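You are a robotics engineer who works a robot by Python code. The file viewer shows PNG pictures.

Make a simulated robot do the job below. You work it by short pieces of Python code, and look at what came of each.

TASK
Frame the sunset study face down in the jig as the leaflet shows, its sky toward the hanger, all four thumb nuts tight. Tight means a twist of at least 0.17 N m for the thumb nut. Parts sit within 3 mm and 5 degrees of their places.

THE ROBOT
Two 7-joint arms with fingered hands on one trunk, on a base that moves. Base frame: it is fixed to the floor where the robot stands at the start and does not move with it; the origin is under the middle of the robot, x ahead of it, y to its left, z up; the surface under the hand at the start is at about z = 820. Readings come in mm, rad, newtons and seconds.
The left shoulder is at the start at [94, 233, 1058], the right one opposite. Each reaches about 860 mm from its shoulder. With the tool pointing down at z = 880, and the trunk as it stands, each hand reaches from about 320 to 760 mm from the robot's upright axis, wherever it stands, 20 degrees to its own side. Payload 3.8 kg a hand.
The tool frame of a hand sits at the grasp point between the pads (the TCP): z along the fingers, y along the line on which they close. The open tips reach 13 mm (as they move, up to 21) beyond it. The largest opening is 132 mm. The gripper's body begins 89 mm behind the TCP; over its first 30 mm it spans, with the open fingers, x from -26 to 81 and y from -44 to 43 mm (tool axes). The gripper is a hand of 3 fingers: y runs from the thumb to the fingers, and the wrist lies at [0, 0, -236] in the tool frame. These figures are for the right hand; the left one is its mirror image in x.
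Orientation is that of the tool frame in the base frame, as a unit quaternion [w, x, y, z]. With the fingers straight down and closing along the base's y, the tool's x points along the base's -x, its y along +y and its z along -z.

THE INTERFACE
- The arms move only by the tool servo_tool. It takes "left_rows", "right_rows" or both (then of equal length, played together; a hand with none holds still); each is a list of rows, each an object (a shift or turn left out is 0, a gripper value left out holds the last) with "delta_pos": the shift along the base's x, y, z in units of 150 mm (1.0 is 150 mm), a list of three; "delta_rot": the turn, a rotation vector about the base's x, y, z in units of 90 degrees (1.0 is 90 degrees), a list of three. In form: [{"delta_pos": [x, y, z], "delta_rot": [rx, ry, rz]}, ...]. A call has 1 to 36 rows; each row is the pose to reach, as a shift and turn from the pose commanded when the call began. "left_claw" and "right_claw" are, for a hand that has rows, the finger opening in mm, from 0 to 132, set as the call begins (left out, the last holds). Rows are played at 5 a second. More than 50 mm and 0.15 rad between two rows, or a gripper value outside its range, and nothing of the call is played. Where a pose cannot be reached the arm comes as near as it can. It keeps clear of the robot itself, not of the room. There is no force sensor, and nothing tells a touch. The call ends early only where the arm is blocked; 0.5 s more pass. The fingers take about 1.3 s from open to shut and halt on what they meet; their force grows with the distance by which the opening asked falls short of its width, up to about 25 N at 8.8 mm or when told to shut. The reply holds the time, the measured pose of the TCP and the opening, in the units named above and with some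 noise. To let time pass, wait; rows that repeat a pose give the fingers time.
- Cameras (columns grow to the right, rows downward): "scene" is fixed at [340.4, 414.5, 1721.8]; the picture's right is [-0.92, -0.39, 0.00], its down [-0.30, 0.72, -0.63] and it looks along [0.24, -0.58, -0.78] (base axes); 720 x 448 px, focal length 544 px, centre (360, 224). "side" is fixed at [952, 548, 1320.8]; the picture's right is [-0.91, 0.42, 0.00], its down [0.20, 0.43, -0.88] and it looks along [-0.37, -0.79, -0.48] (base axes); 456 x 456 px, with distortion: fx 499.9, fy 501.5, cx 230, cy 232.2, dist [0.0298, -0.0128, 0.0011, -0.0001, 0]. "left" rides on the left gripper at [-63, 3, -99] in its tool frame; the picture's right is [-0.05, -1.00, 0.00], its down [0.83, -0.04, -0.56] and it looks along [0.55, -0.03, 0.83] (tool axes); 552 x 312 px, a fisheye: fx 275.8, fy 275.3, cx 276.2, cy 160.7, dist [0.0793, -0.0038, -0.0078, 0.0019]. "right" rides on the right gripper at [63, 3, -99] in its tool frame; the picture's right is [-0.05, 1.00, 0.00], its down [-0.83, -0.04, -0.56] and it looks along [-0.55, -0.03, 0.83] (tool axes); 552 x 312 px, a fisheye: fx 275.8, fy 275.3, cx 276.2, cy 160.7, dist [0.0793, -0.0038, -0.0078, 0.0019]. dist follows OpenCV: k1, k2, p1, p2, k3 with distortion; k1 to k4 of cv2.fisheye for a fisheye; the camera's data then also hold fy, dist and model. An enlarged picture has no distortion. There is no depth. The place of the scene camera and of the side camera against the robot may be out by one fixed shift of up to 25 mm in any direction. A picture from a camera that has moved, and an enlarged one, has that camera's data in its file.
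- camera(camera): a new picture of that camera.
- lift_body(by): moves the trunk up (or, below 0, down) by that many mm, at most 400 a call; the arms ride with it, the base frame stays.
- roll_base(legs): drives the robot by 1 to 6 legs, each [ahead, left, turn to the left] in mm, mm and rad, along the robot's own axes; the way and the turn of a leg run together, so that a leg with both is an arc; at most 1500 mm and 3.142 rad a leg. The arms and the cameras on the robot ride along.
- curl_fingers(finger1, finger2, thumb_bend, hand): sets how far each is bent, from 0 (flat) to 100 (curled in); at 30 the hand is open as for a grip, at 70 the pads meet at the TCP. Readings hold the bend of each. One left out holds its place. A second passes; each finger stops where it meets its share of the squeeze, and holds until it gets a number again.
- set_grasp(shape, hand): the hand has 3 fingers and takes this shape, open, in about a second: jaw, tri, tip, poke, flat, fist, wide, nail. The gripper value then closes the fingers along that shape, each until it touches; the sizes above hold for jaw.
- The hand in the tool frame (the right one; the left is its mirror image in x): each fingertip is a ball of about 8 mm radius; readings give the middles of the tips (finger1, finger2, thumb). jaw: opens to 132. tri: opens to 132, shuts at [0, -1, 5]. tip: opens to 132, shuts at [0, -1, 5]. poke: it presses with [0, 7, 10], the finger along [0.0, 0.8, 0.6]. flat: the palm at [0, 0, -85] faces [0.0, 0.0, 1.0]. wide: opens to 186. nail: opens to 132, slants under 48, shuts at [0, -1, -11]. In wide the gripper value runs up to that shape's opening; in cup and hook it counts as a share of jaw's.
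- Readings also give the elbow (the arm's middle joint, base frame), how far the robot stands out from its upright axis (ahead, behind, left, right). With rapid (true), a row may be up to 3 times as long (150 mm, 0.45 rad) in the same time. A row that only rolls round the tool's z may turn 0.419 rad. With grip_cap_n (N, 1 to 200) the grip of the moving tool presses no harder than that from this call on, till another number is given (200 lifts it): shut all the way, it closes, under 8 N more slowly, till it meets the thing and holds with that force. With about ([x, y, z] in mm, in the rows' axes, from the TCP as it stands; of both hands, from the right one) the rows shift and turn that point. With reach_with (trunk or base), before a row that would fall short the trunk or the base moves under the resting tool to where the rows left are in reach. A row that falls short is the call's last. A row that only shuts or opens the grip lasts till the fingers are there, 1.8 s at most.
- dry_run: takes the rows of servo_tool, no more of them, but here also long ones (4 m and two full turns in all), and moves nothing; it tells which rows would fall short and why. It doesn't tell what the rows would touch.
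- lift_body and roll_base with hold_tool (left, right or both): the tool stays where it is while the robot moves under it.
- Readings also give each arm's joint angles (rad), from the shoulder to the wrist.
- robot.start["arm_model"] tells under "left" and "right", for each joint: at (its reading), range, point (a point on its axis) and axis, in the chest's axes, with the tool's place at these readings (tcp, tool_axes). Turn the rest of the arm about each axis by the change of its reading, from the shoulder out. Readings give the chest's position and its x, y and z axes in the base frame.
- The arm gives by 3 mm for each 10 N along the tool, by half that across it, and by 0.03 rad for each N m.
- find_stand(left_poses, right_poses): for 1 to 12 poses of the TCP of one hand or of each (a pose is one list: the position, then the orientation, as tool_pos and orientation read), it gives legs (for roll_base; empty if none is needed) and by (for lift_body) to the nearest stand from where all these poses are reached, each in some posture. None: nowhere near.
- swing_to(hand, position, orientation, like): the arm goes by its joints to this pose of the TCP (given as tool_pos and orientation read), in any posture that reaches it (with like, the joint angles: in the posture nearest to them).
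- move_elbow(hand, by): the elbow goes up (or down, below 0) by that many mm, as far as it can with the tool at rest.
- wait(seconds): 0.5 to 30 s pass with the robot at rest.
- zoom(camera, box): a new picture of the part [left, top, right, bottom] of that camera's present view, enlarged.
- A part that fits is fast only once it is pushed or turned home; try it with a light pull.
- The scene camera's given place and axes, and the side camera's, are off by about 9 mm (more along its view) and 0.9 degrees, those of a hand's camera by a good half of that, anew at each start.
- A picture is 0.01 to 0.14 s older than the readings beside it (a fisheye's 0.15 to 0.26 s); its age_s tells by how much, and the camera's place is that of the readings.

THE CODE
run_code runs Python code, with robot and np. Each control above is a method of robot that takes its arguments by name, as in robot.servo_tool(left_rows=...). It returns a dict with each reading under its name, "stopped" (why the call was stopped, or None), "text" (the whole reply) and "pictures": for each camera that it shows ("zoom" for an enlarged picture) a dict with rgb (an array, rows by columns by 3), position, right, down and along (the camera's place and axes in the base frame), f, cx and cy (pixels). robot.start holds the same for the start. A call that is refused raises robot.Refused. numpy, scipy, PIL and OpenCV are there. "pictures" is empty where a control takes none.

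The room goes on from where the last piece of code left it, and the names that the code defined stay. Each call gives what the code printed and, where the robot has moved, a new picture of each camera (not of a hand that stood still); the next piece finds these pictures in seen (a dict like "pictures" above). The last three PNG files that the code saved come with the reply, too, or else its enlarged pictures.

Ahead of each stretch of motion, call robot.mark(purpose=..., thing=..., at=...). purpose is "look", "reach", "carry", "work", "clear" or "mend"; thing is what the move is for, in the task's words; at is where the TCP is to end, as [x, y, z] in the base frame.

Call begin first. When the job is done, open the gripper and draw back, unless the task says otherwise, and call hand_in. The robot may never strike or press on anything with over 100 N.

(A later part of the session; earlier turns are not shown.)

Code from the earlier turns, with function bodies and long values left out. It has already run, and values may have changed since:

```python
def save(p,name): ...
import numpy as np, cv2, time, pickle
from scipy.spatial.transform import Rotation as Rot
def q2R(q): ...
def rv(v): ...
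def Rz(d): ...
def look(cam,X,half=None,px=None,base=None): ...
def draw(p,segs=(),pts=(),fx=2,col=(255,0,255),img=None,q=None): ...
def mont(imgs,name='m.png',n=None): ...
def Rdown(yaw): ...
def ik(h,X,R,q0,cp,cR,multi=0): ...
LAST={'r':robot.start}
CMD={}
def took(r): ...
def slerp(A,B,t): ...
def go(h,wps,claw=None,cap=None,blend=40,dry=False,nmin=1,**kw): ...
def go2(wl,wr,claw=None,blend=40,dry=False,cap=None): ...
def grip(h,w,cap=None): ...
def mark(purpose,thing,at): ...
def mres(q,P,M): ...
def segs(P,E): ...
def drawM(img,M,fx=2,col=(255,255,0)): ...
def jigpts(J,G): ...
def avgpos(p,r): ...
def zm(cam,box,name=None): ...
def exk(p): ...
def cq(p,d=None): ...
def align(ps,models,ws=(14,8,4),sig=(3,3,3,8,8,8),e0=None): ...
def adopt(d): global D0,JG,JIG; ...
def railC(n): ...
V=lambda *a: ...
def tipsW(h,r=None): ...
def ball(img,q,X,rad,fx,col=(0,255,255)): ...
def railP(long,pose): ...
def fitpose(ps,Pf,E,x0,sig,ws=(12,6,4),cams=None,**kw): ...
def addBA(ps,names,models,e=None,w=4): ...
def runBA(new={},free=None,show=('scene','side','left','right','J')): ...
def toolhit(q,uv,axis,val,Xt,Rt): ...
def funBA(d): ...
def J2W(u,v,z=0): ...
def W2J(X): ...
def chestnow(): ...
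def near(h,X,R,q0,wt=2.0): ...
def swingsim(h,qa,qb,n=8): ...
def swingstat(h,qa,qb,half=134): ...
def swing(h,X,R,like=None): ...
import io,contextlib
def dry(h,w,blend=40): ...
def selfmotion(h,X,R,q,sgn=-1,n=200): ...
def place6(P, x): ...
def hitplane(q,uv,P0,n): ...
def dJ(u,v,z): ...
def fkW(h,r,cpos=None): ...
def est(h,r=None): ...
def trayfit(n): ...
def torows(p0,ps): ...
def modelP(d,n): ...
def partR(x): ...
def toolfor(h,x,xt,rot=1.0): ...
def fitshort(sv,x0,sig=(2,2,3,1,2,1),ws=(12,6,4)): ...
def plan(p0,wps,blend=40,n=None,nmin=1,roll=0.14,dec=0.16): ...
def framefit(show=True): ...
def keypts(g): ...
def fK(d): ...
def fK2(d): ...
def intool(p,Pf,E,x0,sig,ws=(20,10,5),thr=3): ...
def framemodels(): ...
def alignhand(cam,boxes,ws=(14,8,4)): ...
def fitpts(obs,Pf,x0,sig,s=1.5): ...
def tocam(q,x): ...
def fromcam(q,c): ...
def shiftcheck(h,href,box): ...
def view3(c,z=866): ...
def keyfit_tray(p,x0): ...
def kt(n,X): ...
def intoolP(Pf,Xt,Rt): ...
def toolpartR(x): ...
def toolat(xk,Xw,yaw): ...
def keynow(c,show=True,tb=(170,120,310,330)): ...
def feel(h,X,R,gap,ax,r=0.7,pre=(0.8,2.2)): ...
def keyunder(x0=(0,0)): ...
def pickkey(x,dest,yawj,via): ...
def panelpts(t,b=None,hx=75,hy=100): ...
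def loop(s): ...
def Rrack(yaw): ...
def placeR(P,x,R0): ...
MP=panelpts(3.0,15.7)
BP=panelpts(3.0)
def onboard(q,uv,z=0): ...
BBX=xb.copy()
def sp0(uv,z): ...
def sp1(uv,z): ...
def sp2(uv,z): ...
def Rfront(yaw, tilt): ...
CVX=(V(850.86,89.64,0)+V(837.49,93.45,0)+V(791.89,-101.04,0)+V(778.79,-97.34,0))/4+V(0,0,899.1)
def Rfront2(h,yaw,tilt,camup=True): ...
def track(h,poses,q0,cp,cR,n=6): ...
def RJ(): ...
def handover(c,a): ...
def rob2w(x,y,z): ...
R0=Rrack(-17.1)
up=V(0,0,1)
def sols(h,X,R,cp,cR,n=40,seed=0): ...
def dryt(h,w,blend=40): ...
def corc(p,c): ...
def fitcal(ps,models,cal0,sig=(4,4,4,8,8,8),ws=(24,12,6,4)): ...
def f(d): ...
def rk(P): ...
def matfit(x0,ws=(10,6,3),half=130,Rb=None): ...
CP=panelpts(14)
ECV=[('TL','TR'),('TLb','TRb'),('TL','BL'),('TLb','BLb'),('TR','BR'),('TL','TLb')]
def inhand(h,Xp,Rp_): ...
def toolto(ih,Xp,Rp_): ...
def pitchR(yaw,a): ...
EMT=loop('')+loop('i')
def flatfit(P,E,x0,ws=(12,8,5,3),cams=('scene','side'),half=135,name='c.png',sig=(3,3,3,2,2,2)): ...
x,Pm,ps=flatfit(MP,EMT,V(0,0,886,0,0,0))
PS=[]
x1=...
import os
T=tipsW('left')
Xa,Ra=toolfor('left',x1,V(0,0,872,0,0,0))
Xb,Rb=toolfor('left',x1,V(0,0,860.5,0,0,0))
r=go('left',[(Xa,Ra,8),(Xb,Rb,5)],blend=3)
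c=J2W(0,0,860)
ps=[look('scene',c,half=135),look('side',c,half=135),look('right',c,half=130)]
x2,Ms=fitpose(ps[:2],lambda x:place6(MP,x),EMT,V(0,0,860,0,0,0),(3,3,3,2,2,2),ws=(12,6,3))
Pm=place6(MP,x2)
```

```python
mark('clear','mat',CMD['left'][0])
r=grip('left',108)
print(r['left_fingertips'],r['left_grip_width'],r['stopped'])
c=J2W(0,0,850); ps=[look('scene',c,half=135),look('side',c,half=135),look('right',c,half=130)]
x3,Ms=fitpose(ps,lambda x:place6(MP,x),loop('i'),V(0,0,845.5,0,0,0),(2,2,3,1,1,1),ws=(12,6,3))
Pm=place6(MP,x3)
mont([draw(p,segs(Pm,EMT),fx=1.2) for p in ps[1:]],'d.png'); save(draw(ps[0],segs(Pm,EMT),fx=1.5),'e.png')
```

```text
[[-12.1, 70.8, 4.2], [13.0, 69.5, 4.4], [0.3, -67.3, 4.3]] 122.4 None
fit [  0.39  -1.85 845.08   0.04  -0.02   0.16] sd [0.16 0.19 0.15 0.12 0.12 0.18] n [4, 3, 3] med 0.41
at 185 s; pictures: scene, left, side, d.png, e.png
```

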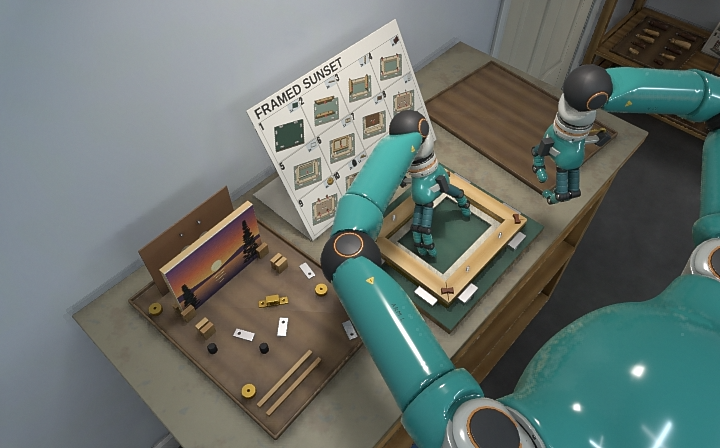

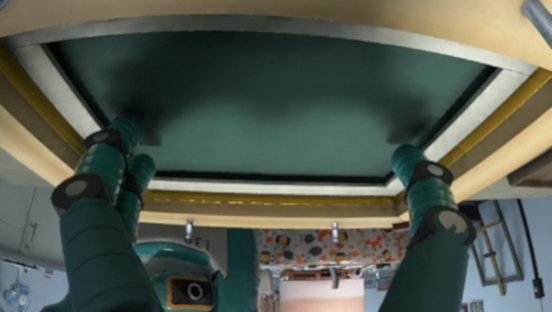

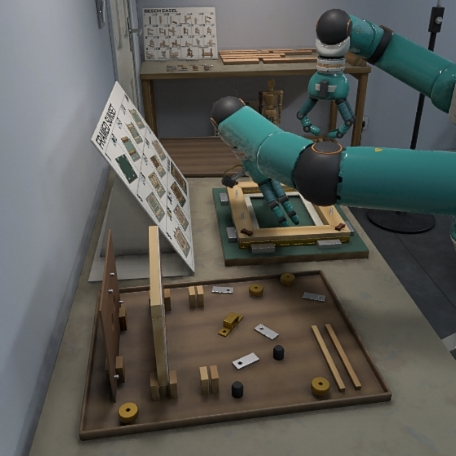

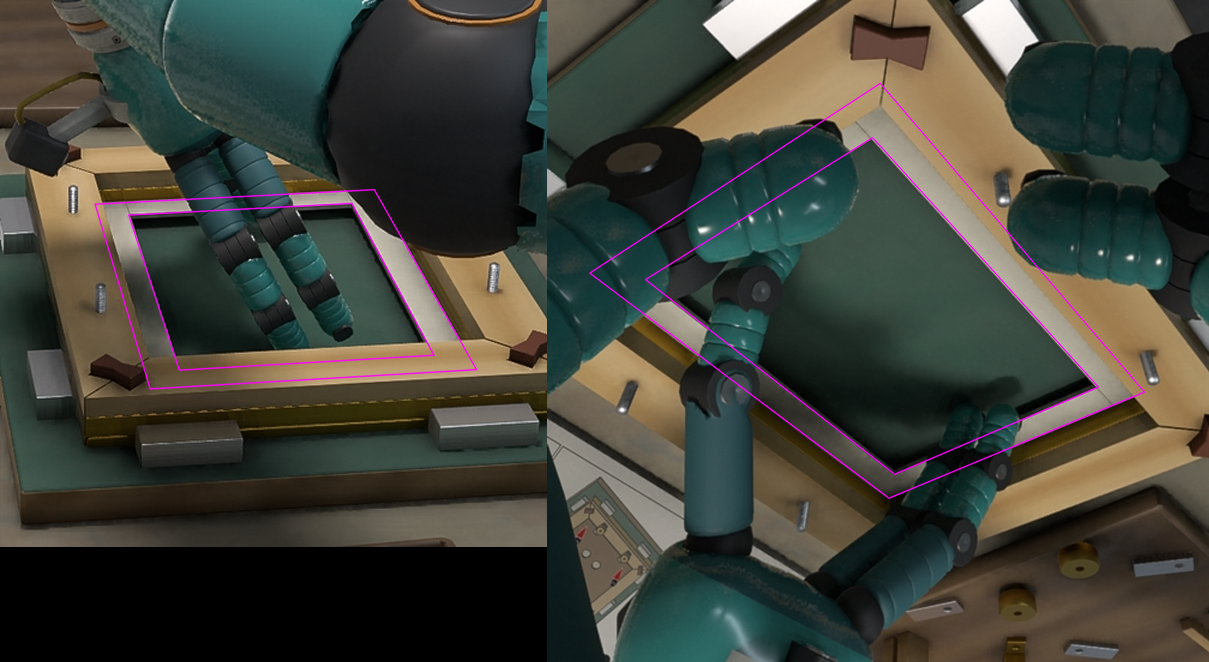

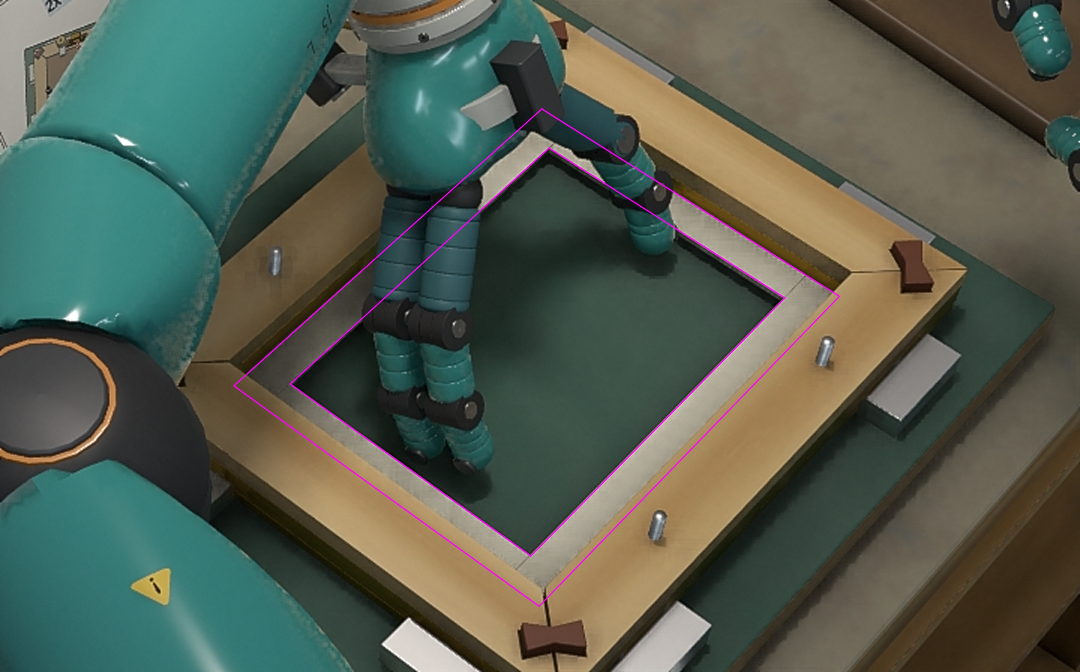

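```python
ps=[look('scene',CVX,half=130),look('side',CVX,half=130)]
xc,Ms=fitpose(ps,lambda x:placeR(CP,x,R0),ECV,np.r_[807.44,-0.33,898.75,0.3,0,0],[3,3,1,3,1,1],ws=(8,5,3))
mont([draw(p,segs(placeR(CP,xc,R0),ECV),fx=1.4) for p in ps],'d.png')
Rc0=R0@rv(np.radians(xc[3:6]))
# tool frames in the canvas frame
GL=(V(75-3,0,-7),np.array([[0,-1,0],[0,0,1.],[-1,0,0]]).T)
GR=(V(0,0,-16),np.diag([-1.,-1,1]))
def tl(G,c,Rc): return np.array(c)+Rc@G[0],Rc@G[1]
print(np.round(tl(GL,xc[:3],Rc0)[1]-Rdown(73.2),2))
def hoR(a,yaw): return RJ()@Rz(yaw)@rv([0,np.radians(-a),0])@Rrack(0)   # top leans toward the painted side
print(np.round(RJ().T@hoR(45,-90),2))
cp,cR=chestnow()
qL=[2.2,1.2,-1.4,1.8,-1.3,1.5,0]; qR=LAST['r']['right_joint angles']
XL,RL_=tl(GL,xc[:3],Rc0); q,e,m,el=ik('left',XL,RL_,qL,cp,cR); print('grasp',np.round(q,2),round(e,1),round(m,2)); qL=q
for a in (35,45,55):
  for yaw in (-90,-115,-140):
    for c in ((0,80,975),(30,130,975),(60,100,960)):
        Rh=hoR(a,yaw); C_=J2W(*c)
        o=[]
        for h,G,q0 in (('left',GL,qL),('right',GR,qR)):
            X,R=tl(G,C_,Rh); q,e,m,el=ik(h,X,R,q0,cp,cR); o.append(f"{np.round(q,1)} e{e:.0f} m{m:.2f}")
        print(a,yaw,c,*o)
```

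```text
fit [807.41  -0.3  898.75   0.32  -0.02  -0.04] sd [0.15 0.17 0.24 0.07 0.14 0.1 ] n [6, 6] med 0.21
[[ 0. -0.  0.]
 [-0. -0.  0.]
 [-0. -0.  0.]]
[[-0.    1.   -0.  ]
 [ 0.71  0.    0.71]
 [ 0.71  0.   -0.71]]
grasp [ 2.41  1.18 -1.91  0.91 -1.1   1.62  0.49] 0.0 0.39
35 -90 (0, 80, 975) [ 2.2  1.3 -1.1  2.  -1.1  1.2 -0. ] e0 m0.48 [ 1.8  1.1 -1.   1.7 -0.8  1.1  0.7] e0 m0.77
35 -90 (30, 130, 975) [ 2.1  1.5 -1.1  2.  -1.   1.2 -0.2] e0 m0.53 [ 1.9  0.9 -1.1  1.6 -0.9  1.1  0.7] e0 m0.89
35 -90 (60, 100, 960) [ 2.1  1.4 -1.1  1.9 -1.1  1.2 -0.3] e0 m0.65 [ 1.9  0.9 -1.1  1.5 -0.8  1.1  0.6] e0 m0.88
35 -115 (0, 80, 975) [ 2.2  1.3 -1.2  1.7 -0.9  1.3 -0.7] e0 m0.67 [ 1.7  1.2 -0.8  2.1 -1.4  0.9  1.5] e0 m0.40
35 -115 (30, 130, 975) [ 2.2  1.4 -1.3  1.7 -0.8  1.4 -0.8] e0 m0.62 [ 1.8  1.  -1.   2.  -1.5  0.8  1.5] e0 m0.51
35 -115 (60, 100, 960) [ 2.2  1.2 -1.3  1.5 -0.8  1.4 -0.9] e0 m0.63 [ 1.8  1.  -0.9  1.9 -1.4  0.9  1.4] e0 m0.63
35 -140 (0, 80, 975) [ 2.4  1.1 -1.5  1.4 -0.6  1.5 -1.3] e0 m0.48 [ 1.7  1.1 -0.8  2.4 -2.   1.1  2.3] e0 m0.14
35 -140 (30, 130, 975) [ 2.4  1.2 -1.6  1.4 -0.6  1.6 -1.4] e0 m0.40 [ 1.8  1.  -0.9  2.3 -2.1  1.1  2.4] e0 m0.26
35 -140 (60, 100, 960) [ 2.4  1.  -1.6  1.2 -0.6  1.6 -1.5] e0 m0.39 [ 1.8  1.  -0.9  2.2 -2.1  1.   2.3] e0 m0.35
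45 -90 (0, 80, 975) [ 2.   1.5 -1.   2.1 -1.1  1.  -0.1] e0 m0.38 [ 2.   1.1 -1.1  1.7 -0.9  1.2  0.8] e0 m0.78
45 -90 (30, 130, 975) [ 2.   1.6 -1.   2.1 -0.9  1.  -0.4] e0 m0.45 [ 2.   0.9 -1.1  1.6 -1.   1.2  0.9] e0 m0.83
45 -90 (60, 100, 960) [ 1.9  1.5 -1.   2.  -1.   1.  -0.4] e0 m0.56 [ 2.   0.9 -1.1  1.5 -0.9  1.2  0.7] e0 m0.80
45 -115 (0, 80, 975) [ 2.   1.3 -1.1  1.8 -0.8  1.2 -0.8] e0 m0.74 [ 1.8  1.1 -0.9  2.  -1.4  1.1  1.5] e0 m0.47
45 -115 (30, 130, 975) [ 2.1  1.4 -1.2  1.7 -0.7  1.3 -1. ] e0 m0.70 [ 2.   1.  -1.   1.9 -1.4  1.   1.6] e0 m0.59
45 -115 (60, 100, 960) [ 2.1  1.3 -1.3  1.6 -0.7  1.3 -1. ] e0 m0.71 [ 1.9  1.  -1.   1.8 -1.4  1.   1.4] e0 m0.69
45 -140 (0, 80, 975) [ 2.2  1.1 -1.4  1.4 -0.5  1.5 -1.3] e0 m0.46 [ 1.9  1.1 -0.9  2.3 -1.8  1.2  2.3] e0 m0.25
45 -140 (30, 130, 975) [ 2.3  1.2 -1.6  1.3 -0.4  1.6 -1.5] e0 m0.39 [ 2.   0.9 -1.   2.1 -1.9  1.2  2.3] e0 m0.38
45 -140 (60, 100, 960) [ 2.4  1.  -1.8  1.1 -0.4  1.6 -1.6] e0 m0.37 [ 1.9  1.  -1.   2.1 -1.9  1.1  2.2] e0 m0.46
55 -90 (0, 80, 975) [ 1.8  1.6 -1.   2.2 -1.   0.7 -0.3] e0 m0.30 [ 2.1  1.  -1.1  1.7 -1.   1.3  0.9] e0 m0.73
55 -90 (30, 130, 975) [ 1.7  1.7 -0.9  2.1 -0.8  0.8 -0.6] e0 m0.40 [ 2.1  0.8 -1.2  1.6 -1.1  1.3  0.9] e0 m0.73
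55 -90 (60, 100, 960) [ 1.8  1.6 -1.1  2.  -0.9  0.8 -0.6] e0 m0.50 [ 2.1  0.8 -1.2  1.4 -1.   1.3  0.8] e0 m0.71
55 -115 (0, 80, 975) [ 1.9  1.4 -1.   1.8 -0.6  1.1 -1. ] e0 m0.72 [ 2.1  1.1 -1.1  2.  -1.3  1.2  1.6] e0 m0.55
55 -115 (30, 130, 975) [ 1.9  1.5 -1.1  1.7 -0.5  1.2 -1.1] e0 m0.76 [ 2.1  0.9 -1.1  1.8 -1.4  1.2  1.6] e0 m0.69
55 -115 (60, 100, 960) [ 1.9  1.3 -1.1  1.5 -0.6  1.3 -1.2] e0 m0.76 [ 2.1  0.9 -1.1  1.7 -1.3  1.1  1.4] e0 m0.79
55 -140 (0, 80, 975) [ 2.1  1.1 -1.4  1.3 -0.4  1.6 -1.4] e0 m0.45 [ 2.1  1.1 -1.1  2.1 -1.6  1.2  2.2] e0 m0.38
55 -140 (30, 130, 975) [ 2.3  1.2 -1.7  1.2 -0.3  1.6 -1.7] e0 m0.36 [ 2.2  0.9 -1.1  2.  -1.7  1.2  2.3] e0 m0.53
55 -140 (60, 100, 960) [ 2.3  1.  -1.8  0.9 -0.2  1.7 -1.7] e0 m0.30 [ 2.1  0.9 -1.2  1.9 -1.6  1.2  2.1] e0 m0.60
at 186 s; pictures: d.png
```

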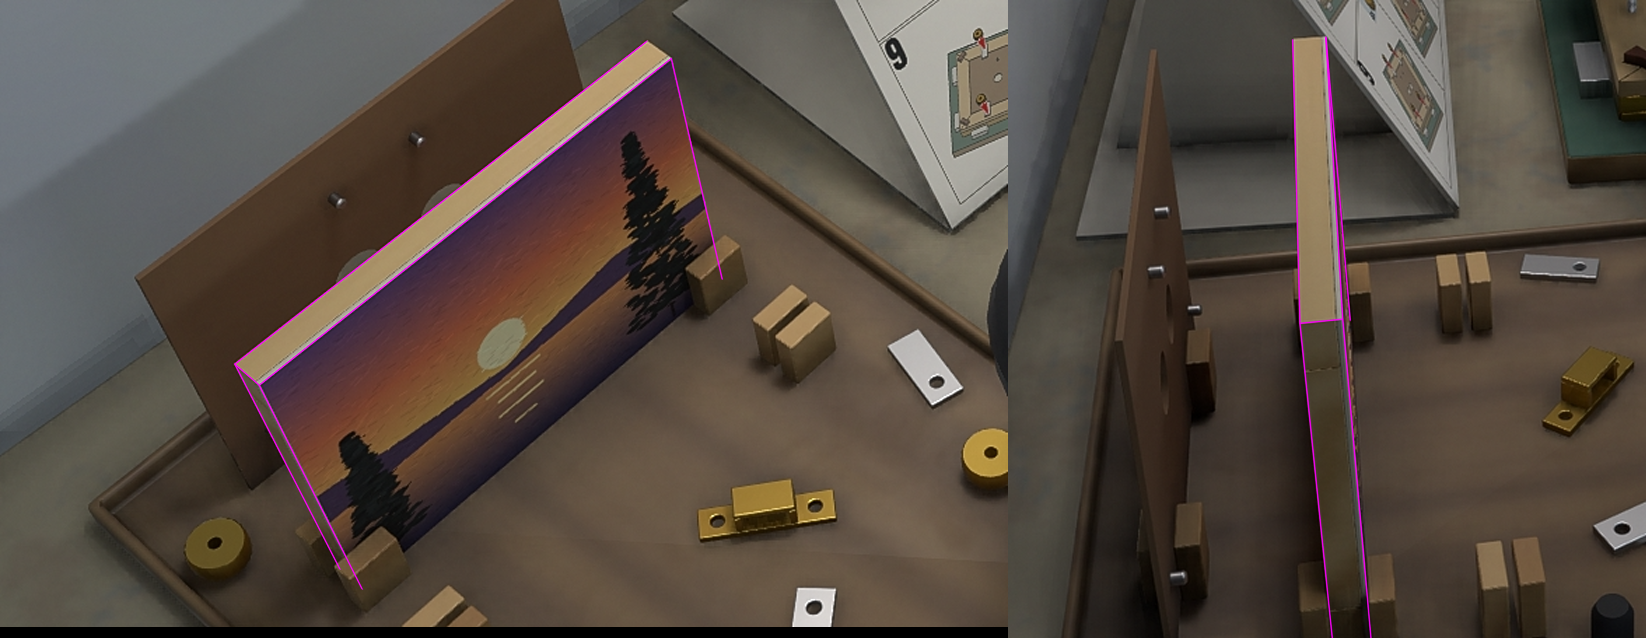

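```python
XL,RL_=tl(GL,xc[:3],Rc0)
X,R=CMD['left']
Rh=hoR(45,-100); Ch=J2W(20,90,972)
w0=[(X+V(0,0,55),R),(J2W(110,290,1015),slerp(R,RL_,0.65)),(XL+V(0,0,32),RL_)]
w1=[(XL,RL_),(XL+42*up,RL_),tl(GL,J2W(130,300,975),hoR(10,-30)),tl(GL,Ch,Rh)]
print(dryt('left',w0+w1))
mark('reach','sunset study (canvas)',XL)
r=go('left',w0,claw=46,blend=50)
print(r['left_fingertips'],r['left_grip_width'],r['stopped'],r['left_joint angles'],r['left_tool_pos'],CMD['left'][0])
```

```text
every row is in reach
[[-12.2, 30.0, 5.2], [11.9, 29.6, 5.5], [0.2, -32.3, 3.7]] 45.2 None [2.224, 1.159, -1.326, 0.831, -1.471, 1.869, 0.506] [814.0, -2.2, 1000.9] [ 814.07   -2.36 1002.75]
at 190 s; pictures: scene, left, side
```

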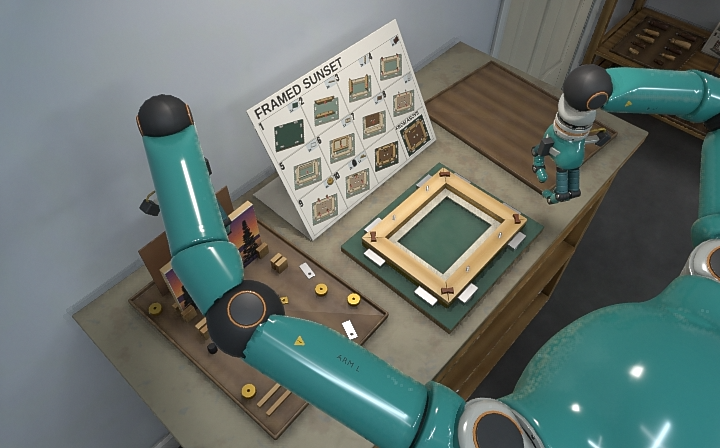

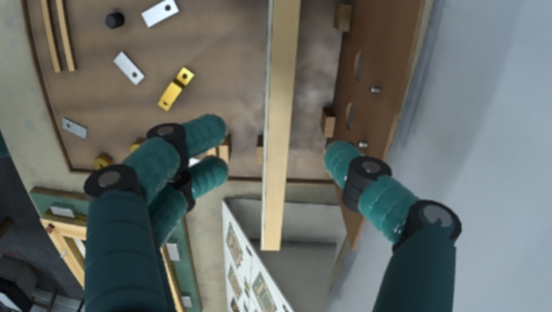

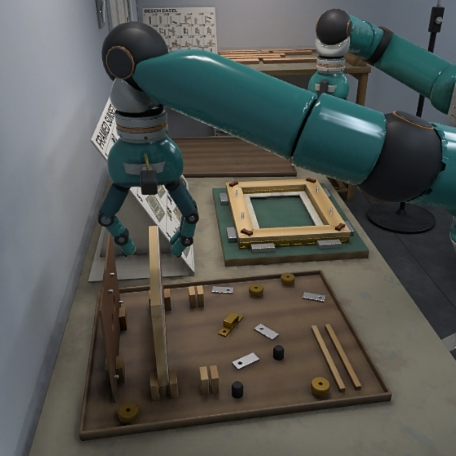

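```python
T=tipsW('left'); PC=placeR(CP,xc,R0)
p=look('side',T.mean(0),half=60); im=draw(p,segs(PC,ECV),fx=1.6)
for t in T: ball(im,cq(p),t,8,1.6)
pl=[zm('left',[170,0,400,280])]
im2=draw(pl[0],segs(PC,ECV+[('TR','TRb')]),fx=1.4)
for t in T: ball(im2,cq(pl[0]),t,8,1.4)
mont([im,im2],'d.png')
print([np.round(Rc0.T@(t-xc[:3])+V(0,0,7),1) for t in T])
print(np.degrees(Rot.from_matrix(q2R(LAST['r']['left_orientation'])@CMD['left'][1].T).as_rotvec()))
```

```text
[array([96.9, 12.4, 30.1]), array([ 96.6, -11.7,  29.7]), array([ 98.5,  -0.1, -32.2])]
[-0.12 -0.04 -0.06]
at 190 s; pictures: d.png
```

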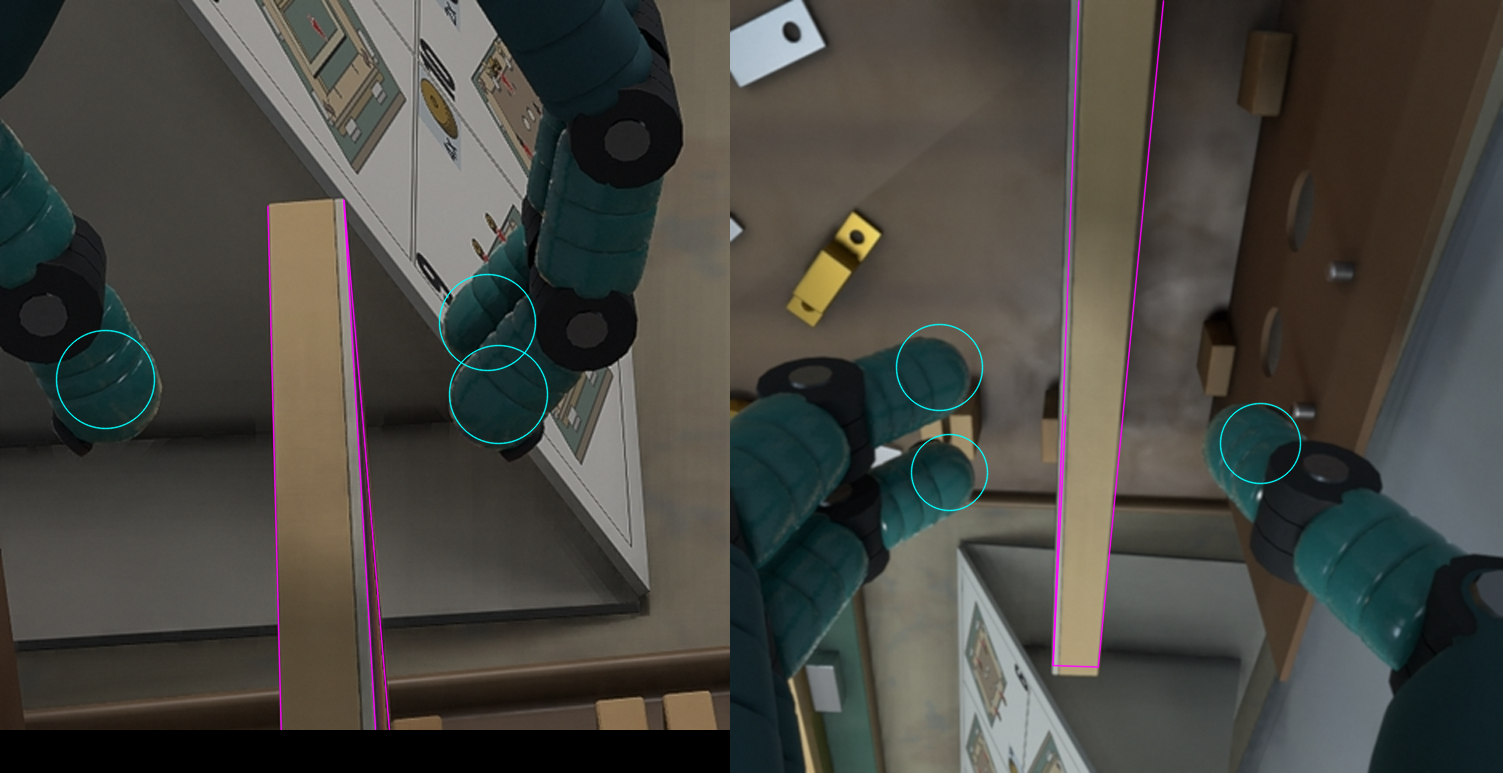

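```python
BAL=[(pl,[(PC,ECV+[('TR','TRb')])],T)]
r=go('left',[(XL+1*up,RL_)],nmin=3,claw=30)
print(r['left_tool_pos'],CMD['left'][0])
r=grip('left',0,cap=200)
print(r['left_fingertips'],r['left_grip_width'],r['stopped'],r['left_tool_pos'])
def cvfit(x0,Rb,ws=(8,5,3),E=None,cams=('scene','side'),half=135):
    E=E or ECV
    ps=[look(cam,x0[:3],half=half) for cam in cams]
    x,Ms=fitpose(ps,lambda x:placeR(CP,x,Rb),E,x0,[3,3,3,3,3,3],ws=ws)
    mont([draw(p,segs(placeR(CP,x,Rb),E),fx=1.3) for p in ps],'d.png'); return x,ps
x,ps=cvfit(xc,R0)
print([np.round(Rc0.T@(t-xc[:3])+V(0,0,7),1) for t in tipsW('left')])
```

```text
[813.6, -2.8, 971.6] [814.07  -2.36 971.75]
[[-12.1, 10.5, 4.5], [12.1, 10.7, 4.5], [0.1, -13.2, 4.4]] 8.7 None [813.6, -2.5, 971.2]
fit [808.5   -0.9  898.91   0.92  -1.     0.04] sd [0.15 0.16 0.31 0.08 0.16 0.11] n [6, 6] med 0.4
[array([67.9, 11.8, 10.9]), array([ 68. , -12.4,  11.1]), array([ 68.1,  -0.4, -12.8])]
at 192 s; pictures: scene, left, side, d.png
```

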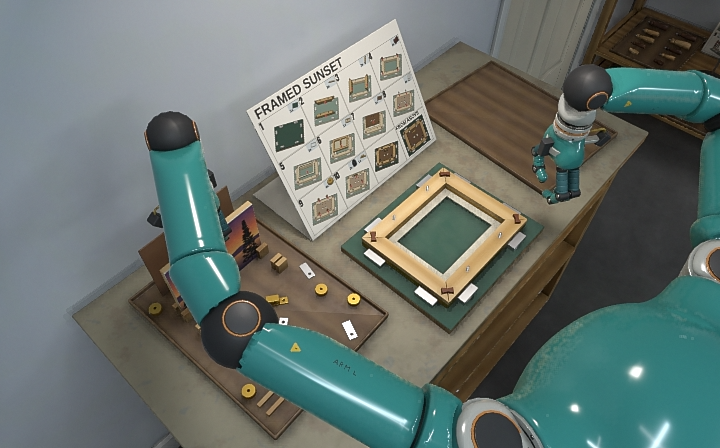

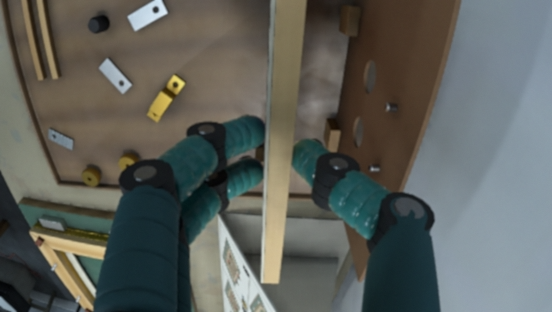

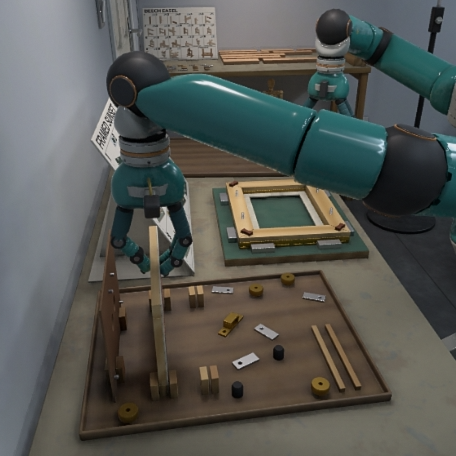

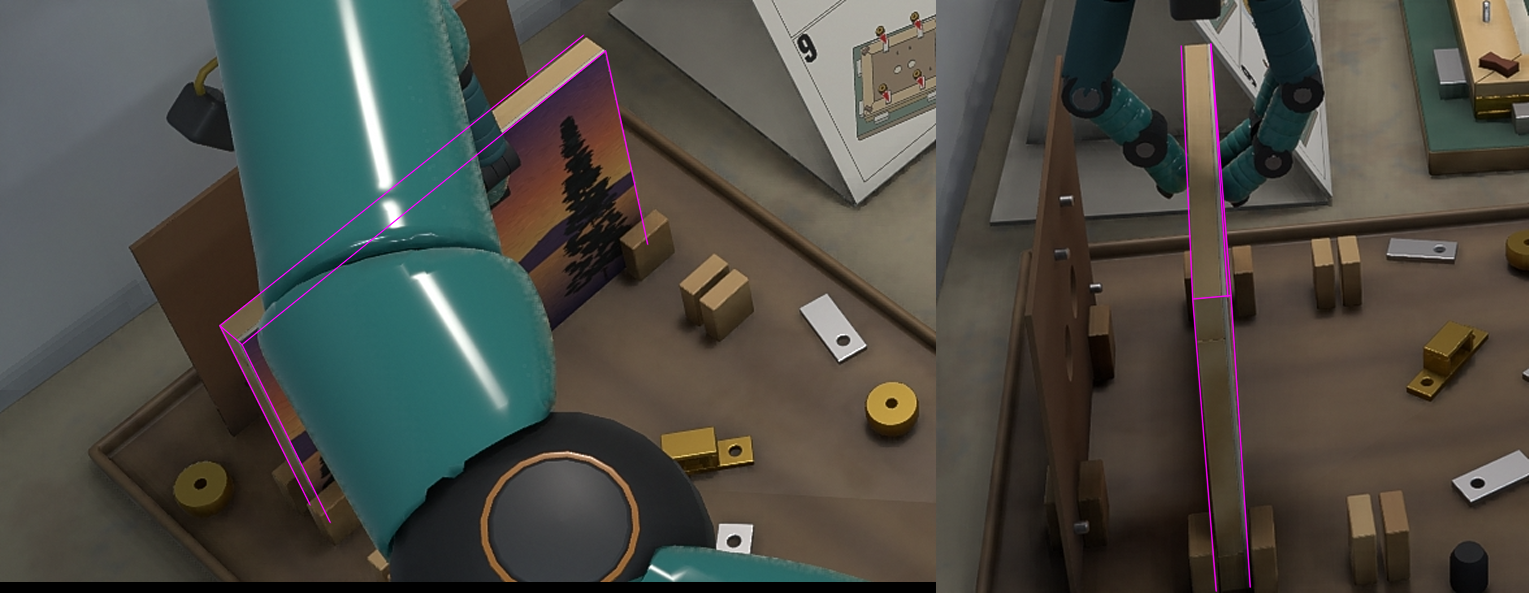

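```python
mark('carry','sunset study (canvas)',tl(GL,Ch,Rh)[0])
Rc1=R0@rv(np.radians(x[3:6])); dR=slerp(np.eye(3),Rc0@Rc1.T,0.8)
X,R=CMD['left']; R1=dR@R
r=go('left',[(X+4*up,R1,5),(X+44*up,R1,14)],blend=3)
print(r['left_fingertips'],r['left_grip_width'],r['stopped'],r['left_tool_pos'])
x0=xc.copy(); x0[2]+=43
x,ps=cvfit(x0,R0,ws=(12,8,5,3))
xb,Ms=fitpose(ps,lambda x:placeR(BP,x,R0),[('TL','TR'),('TLb','TRb'),('TL','BL'),('TLb','BLb'),('TR','BR')],np.r_[BBX[:3],0,0,0],[3,3,1,3,1,1],ws=(12,8,5,3)); print(BBX)
```

```text
[[-11.7, 10.9, 3.8], [12.1, 10.7, 4.5], [-0.2, -11.1, 3.3]] 8.1 None [813.1, -2.9, 1015.0]
fit [808.93   0.09 942.82   1.42  -0.93  -0.85] sd [0.12 0.16 0.31 0.07 0.13 0.11] n [6, 5] med 0.26
fit [876.39 -21.17 898.67  -0.55   0.01  -0.12] sd [0.15 0.21 0.41 0.08 0.18 0.16] n [5, 4] med 0.19
[875.9  -22.51 898.85  -0.04  -0.06   0.  ]
at 194 s; pictures: scene, left, side, d.png
```

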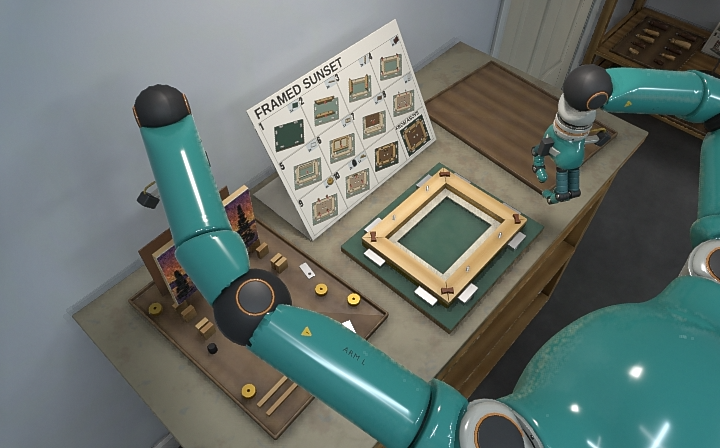

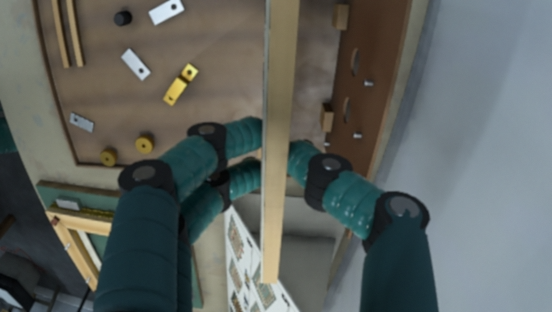

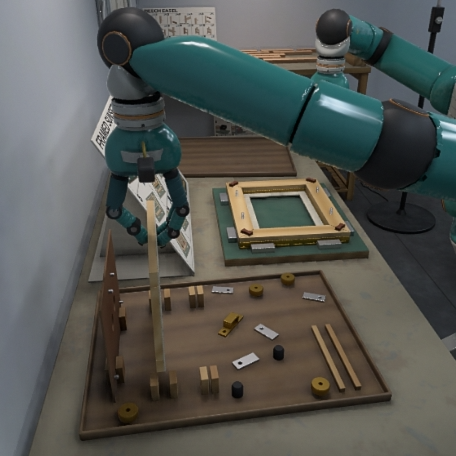

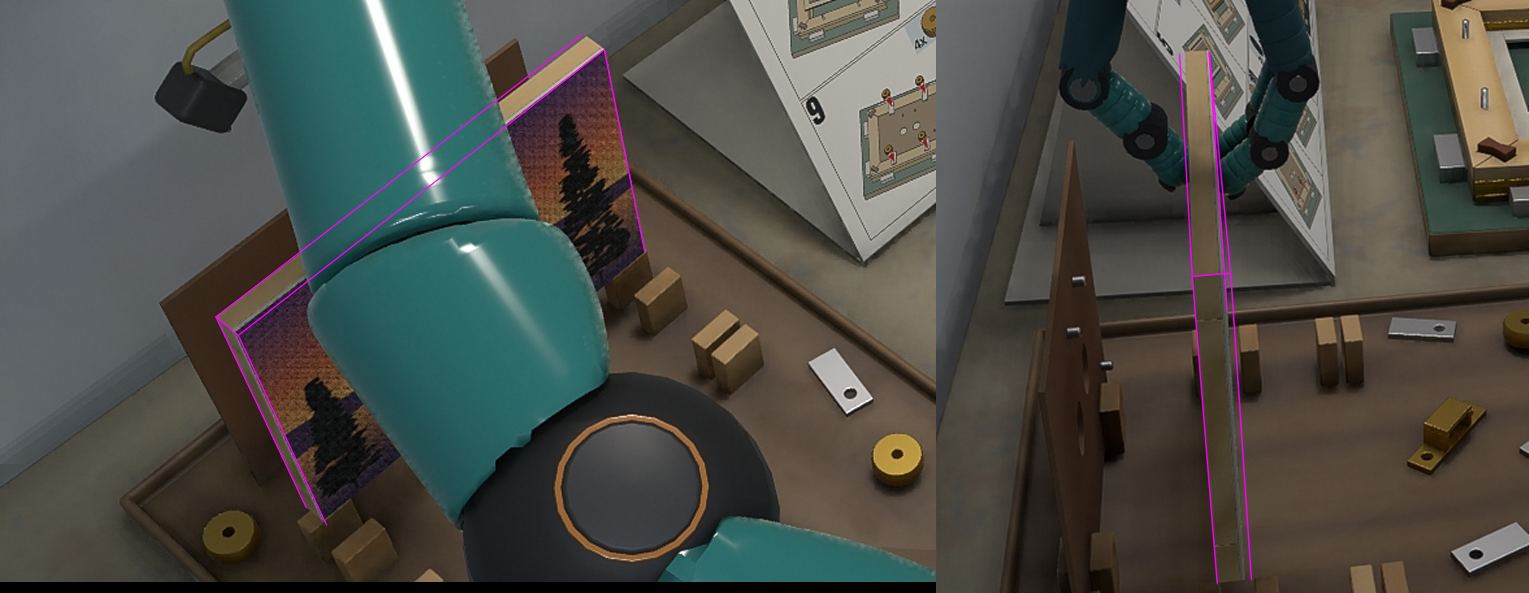

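```python
Rc1=R0@rv(np.radians(x[3:6])); IHL=inhand('left',x[:3],Rc1)
wl=[toolto(IHL,J2W(140,310,972),hoR(8,-28)),toolto(IHL,Ch,Rh)]
XR,RR_=tl(GR,Ch,Rh)
wr=[(XR-RR_@V(0,0,60),RR_)]
with contextlib.redirect_stdout(io.StringIO()): rr=go2(wl,wr,dry=True,blend=60)
print(rr['text'][:400])
if 'short' not in rr['text'].split('\n')[0] and 'short' not in rr['text'].split('\n')[1]:
    mark('reach','sunset study (canvas)',XR)
    took(robot.set_grasp(shape='jaw',hand='right'))
    mark('carry','sunset study (canvas)',wl[-1][0])
    r=go2(wl,wr,claw={'right':44},blend=60)
    print(r['text'][:900])
```

```text
every row is in reach
left fingertips at the last pose, as now bent (base frame): [[532.0, -154.0, 1016.0], [511.0, -142.0, 1016.0], [513.0, -161.0, 1032.0]]
right fingertips at the last pose, as now bent (base frame): [[447.0, -244.0, 1024.0], [455.0, -230.0, 1042.0], [484.0, -257.0, 1034.0]]
t: 198.8
left_tool_pos: [518.3, -152.0, 1027.2]
left_orientation: [-0.097, 0.252, 0.894, -0.358]
left_grip_width: 8.2
left_shape: wide
left_bend: [69.0, 68.0, 68.0]
left_fingertips: [[-11.7, 10.9, 3.8], [12.1, 10.7, 4.5], [-0.2, -11.1, 3.3]]
left_joint angles: [1.901, 1.4, -0.923, 1.92, -0.962, 1.168, -0.501]
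left_elbow: [595.1, 270.2, 1109.9]
right_tool_pos: [470.8, -240.4, 1026.3]
right_orientation: [0.332, -0.463, 0.799, 0.192]
right_grip_width: 43.5
right_shape: jaw
right_bend: [57.0, 57.0, 57.0]
right_fingertips: [[11.7, 28.9, 5.9], [-12.0, 29.9, 5.4], [0.6, -29.9, 4.1]]
right_joint angles: [1.874, 1.082, -0.817, 1.749, -1.072, 1.285, 1.051]
right_elbow: [136.7, -491.0, 1071.5]
left joints allow a turn about the tool's z of: [2.618, -3.665]
right joints allow a turn about the tool's z of: [2.094, -4.189]
trunk travel left (down, up): [-348.0, 134.0]
robot x, y, heading: [74.7, 57.1,
at 199 s; pictures: scene, right, left, side
```

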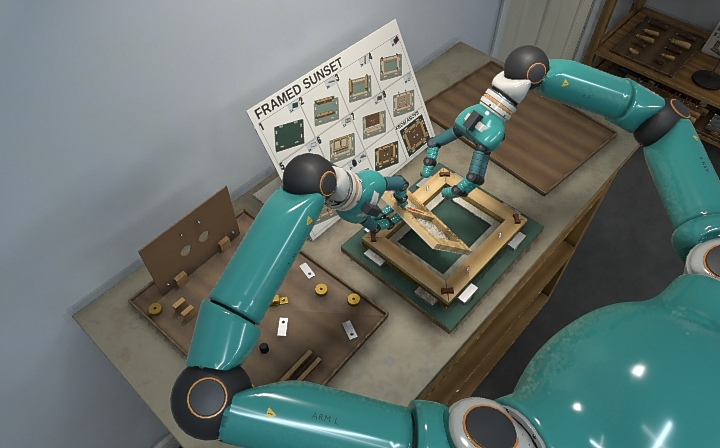

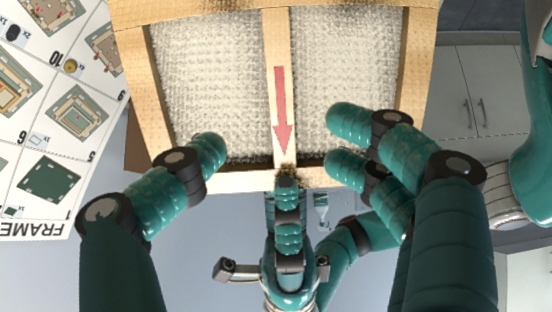

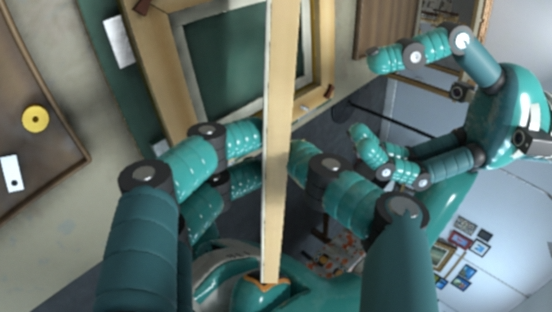

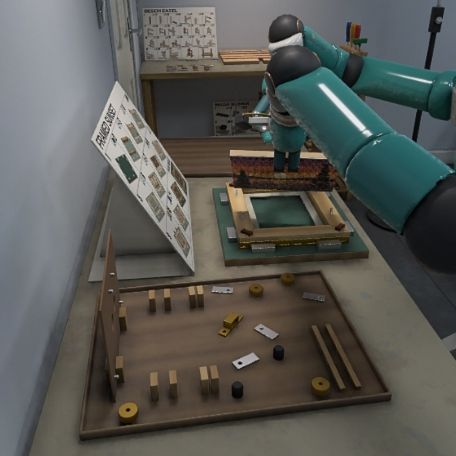

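```python
pr=[zm('right',[95,0,300,205]),zm('right',[250,0,455,205])]
Xt,Rt=CMD['left']; cpred=Xt+Rt@IHL[0]; Rpred=Rt@IHL[1]
def cvpts(b=16,cb=8,d=12,cz=0):
    P=panelpts(14)
    for a,sx in (('T',1),('B',-1)):
        for c,sy in (('L',1),('R',-1)):
            P[a+c+'w']=V(sx*(75-b),sy*(100-b),-14); P[a+c+'wf']=V(sx*(75-b),sy*(100-b),-14+d)
            P[a+c+'c']=V(sx*(75-b),sy*cb,-14+cz); P[a+c+'cf']=V(sx*(75-b),sy*cb,-14+d)
    return P
CPB=cvpts()
EB=loop('b')+[('TLw','BLw'),('TRw','BRw'),('TLw','TLc'),('TRw','TRc'),('TLc','BLc'),('TRc','BRc'),('TLwf','BLwf'),('TRwf','BRwf'),('TLwf','TLcf'),('TRwf','TRcf')]
PC=placeR(CPB,np.r_[cpred,0,0,0],Rpred)
mont([draw(p,segs(PC,EB),fx=1.5) for p in pr],'d.png')
save(draw(look('scene',cpred,half=120),segs(PC,EB),fx=1.6),'e.png')
```

```text
at 199 s; pictures: d.png, e.png
```

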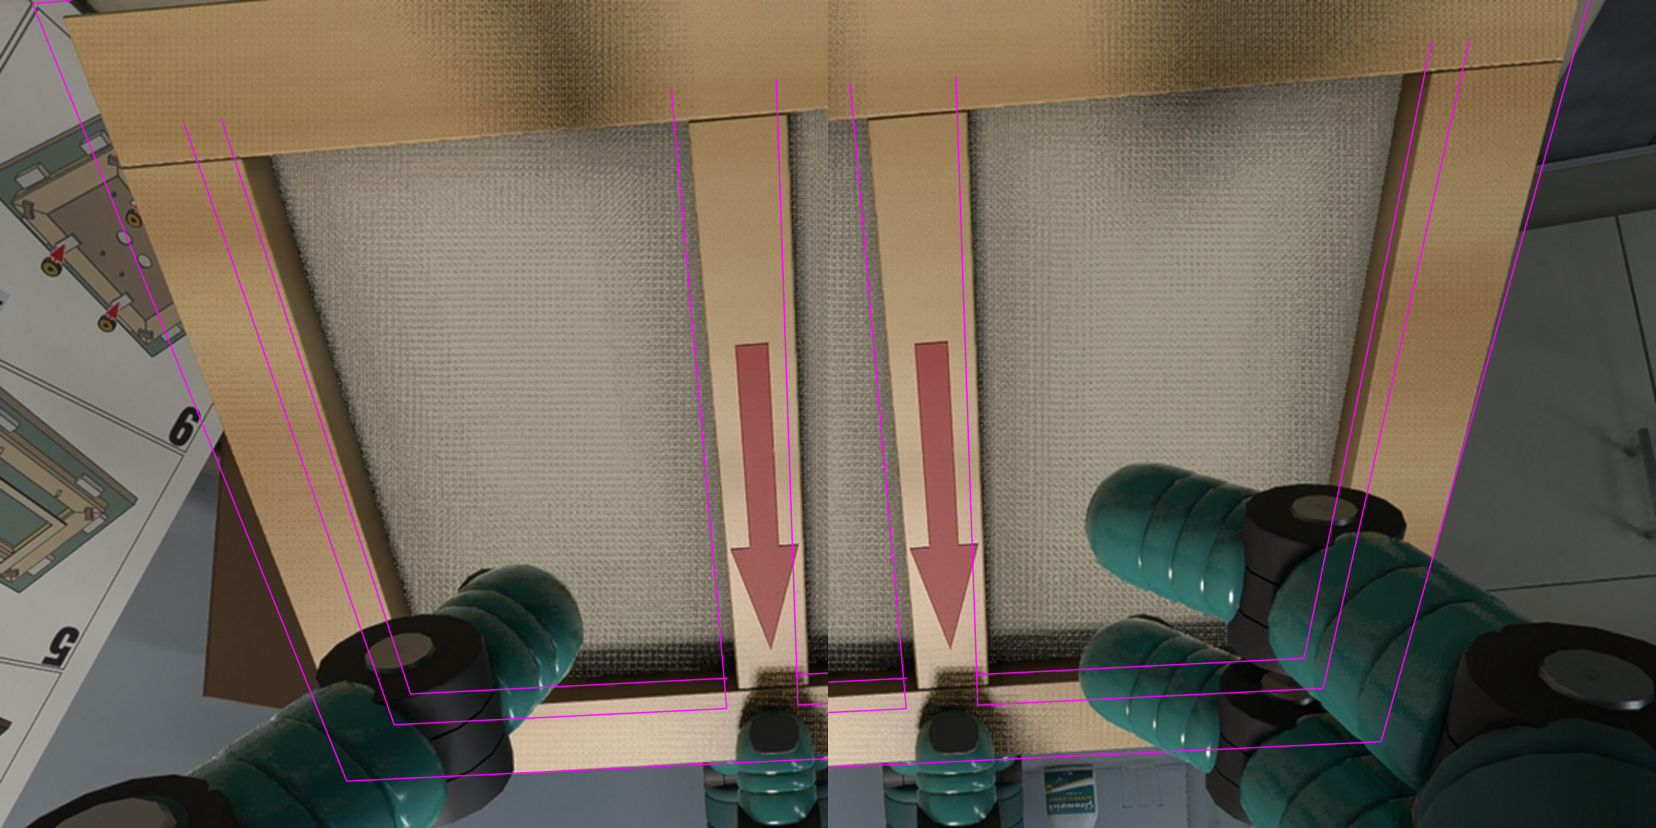

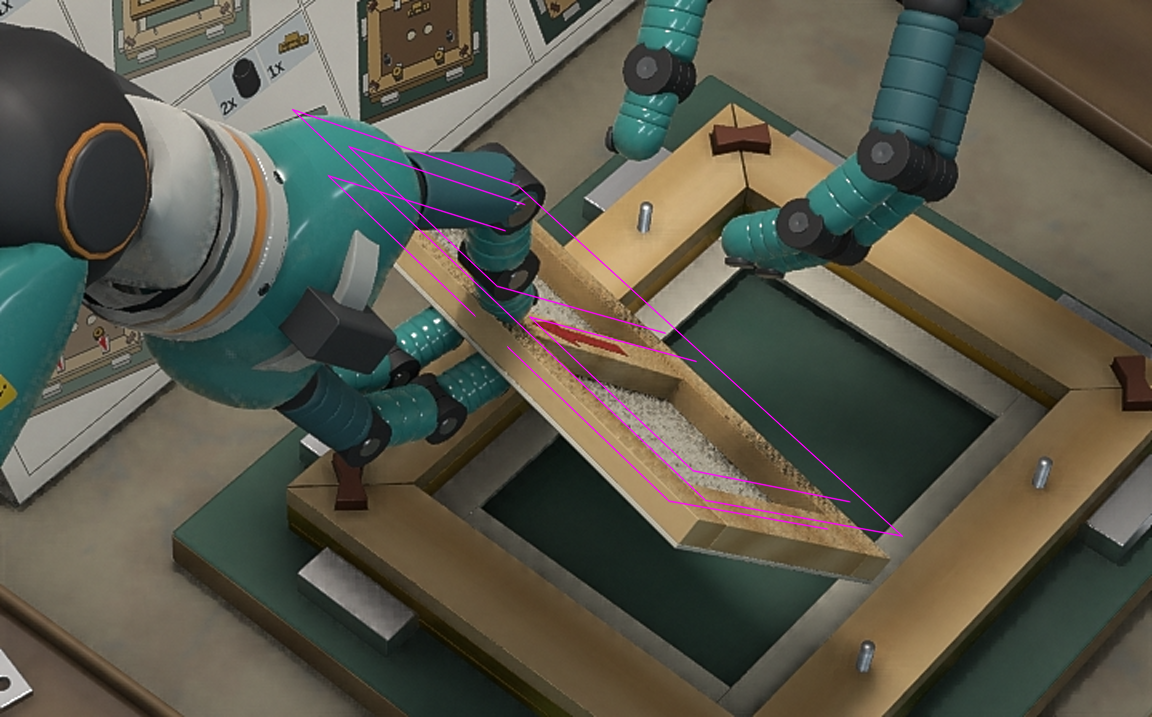

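```python
psn=look('scene',cpred,half=120); psd=look('side',cpred,half=120)
def Pf(x): return placeR(cvpts(*x[6:9]),x[:6],Rpred)
obs=[(cq(pr[0]),1.5,(0,0),{'BLb':(65,17),'BLw':(243,157),'BLc':(689,121),'BRc':(787,113),'TLc':(738,688),'TRc':(808,684)}),(cq(pr[1]),1.5,(-828,0),{'BRw':(1431,71),'BRc':(967,112),'TRc':(988,684)}),(cq(psn),1.6,(0,0),{'TRb':(699,520),'TR':(677,545),'BRb':(889,559),'BR':(866,583)})]
x=fitpts(obs,Pf,np.r_[cpred,0,0,0,20,8,12],[10,10,10,5,5,5,4,2,0.3])
x,Ms=fitpose(pr,Pf,EB,x,[1,1,1,1,1,1,2,2,2],ws=(6,4,3))
PC=Pf(x)
mont([draw(p,segs(PC,EB),fx=1.5) for p in pr],'d.png')
mont([draw(psn,segs(PC,EB+loop('')),fx=1.3),draw(psd,segs(PC,EB+loop('')),fx=1.3)],'e.png')
Rcv=Rpred@rv(np.radians(x[3:6])); print([np.round(Rcv.T@(t-x[:3]),1) for t in tipsW('right')],[np.round(Rcv.T@(t-x[:3]),1) for t in tipsW('left')])
```

```text
fit [ 496.93 -188.91  969.75   -0.92    0.76   -0.41   19.8     7.86   12.  ] sd [0.16 0.18 0.16 0.16 0.21 0.07 0.12 0.12 0.3 ] res [ 0.  0.  0.  0. -0. -0.  0. -0.  0.  1. -0.  0. -2.  1. -0. -2. -0.  0.  3. -1. -5. 10.  4. -4.  0.  3.]
fit [ 496.54 -189.4   970.46   -0.69    0.82   -0.48   19.77    7.76   10.24] sd [0.07 0.09 0.08 0.07 0.1  0.05 0.09 0.05 0.22] n [9, 9] med 0.14
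[array([-11.2, -25.3, -74.3]), array([ 12.5, -26. , -74.5]), array([ -0.7,  33.7, -75.4])] [array([66.9, 12.9,  2.3]), array([ 66.7, -10.9,   2.4]), array([ 67.4,   1.1, -19.6])]
at 199 s; pictures: d.png, e.png
```

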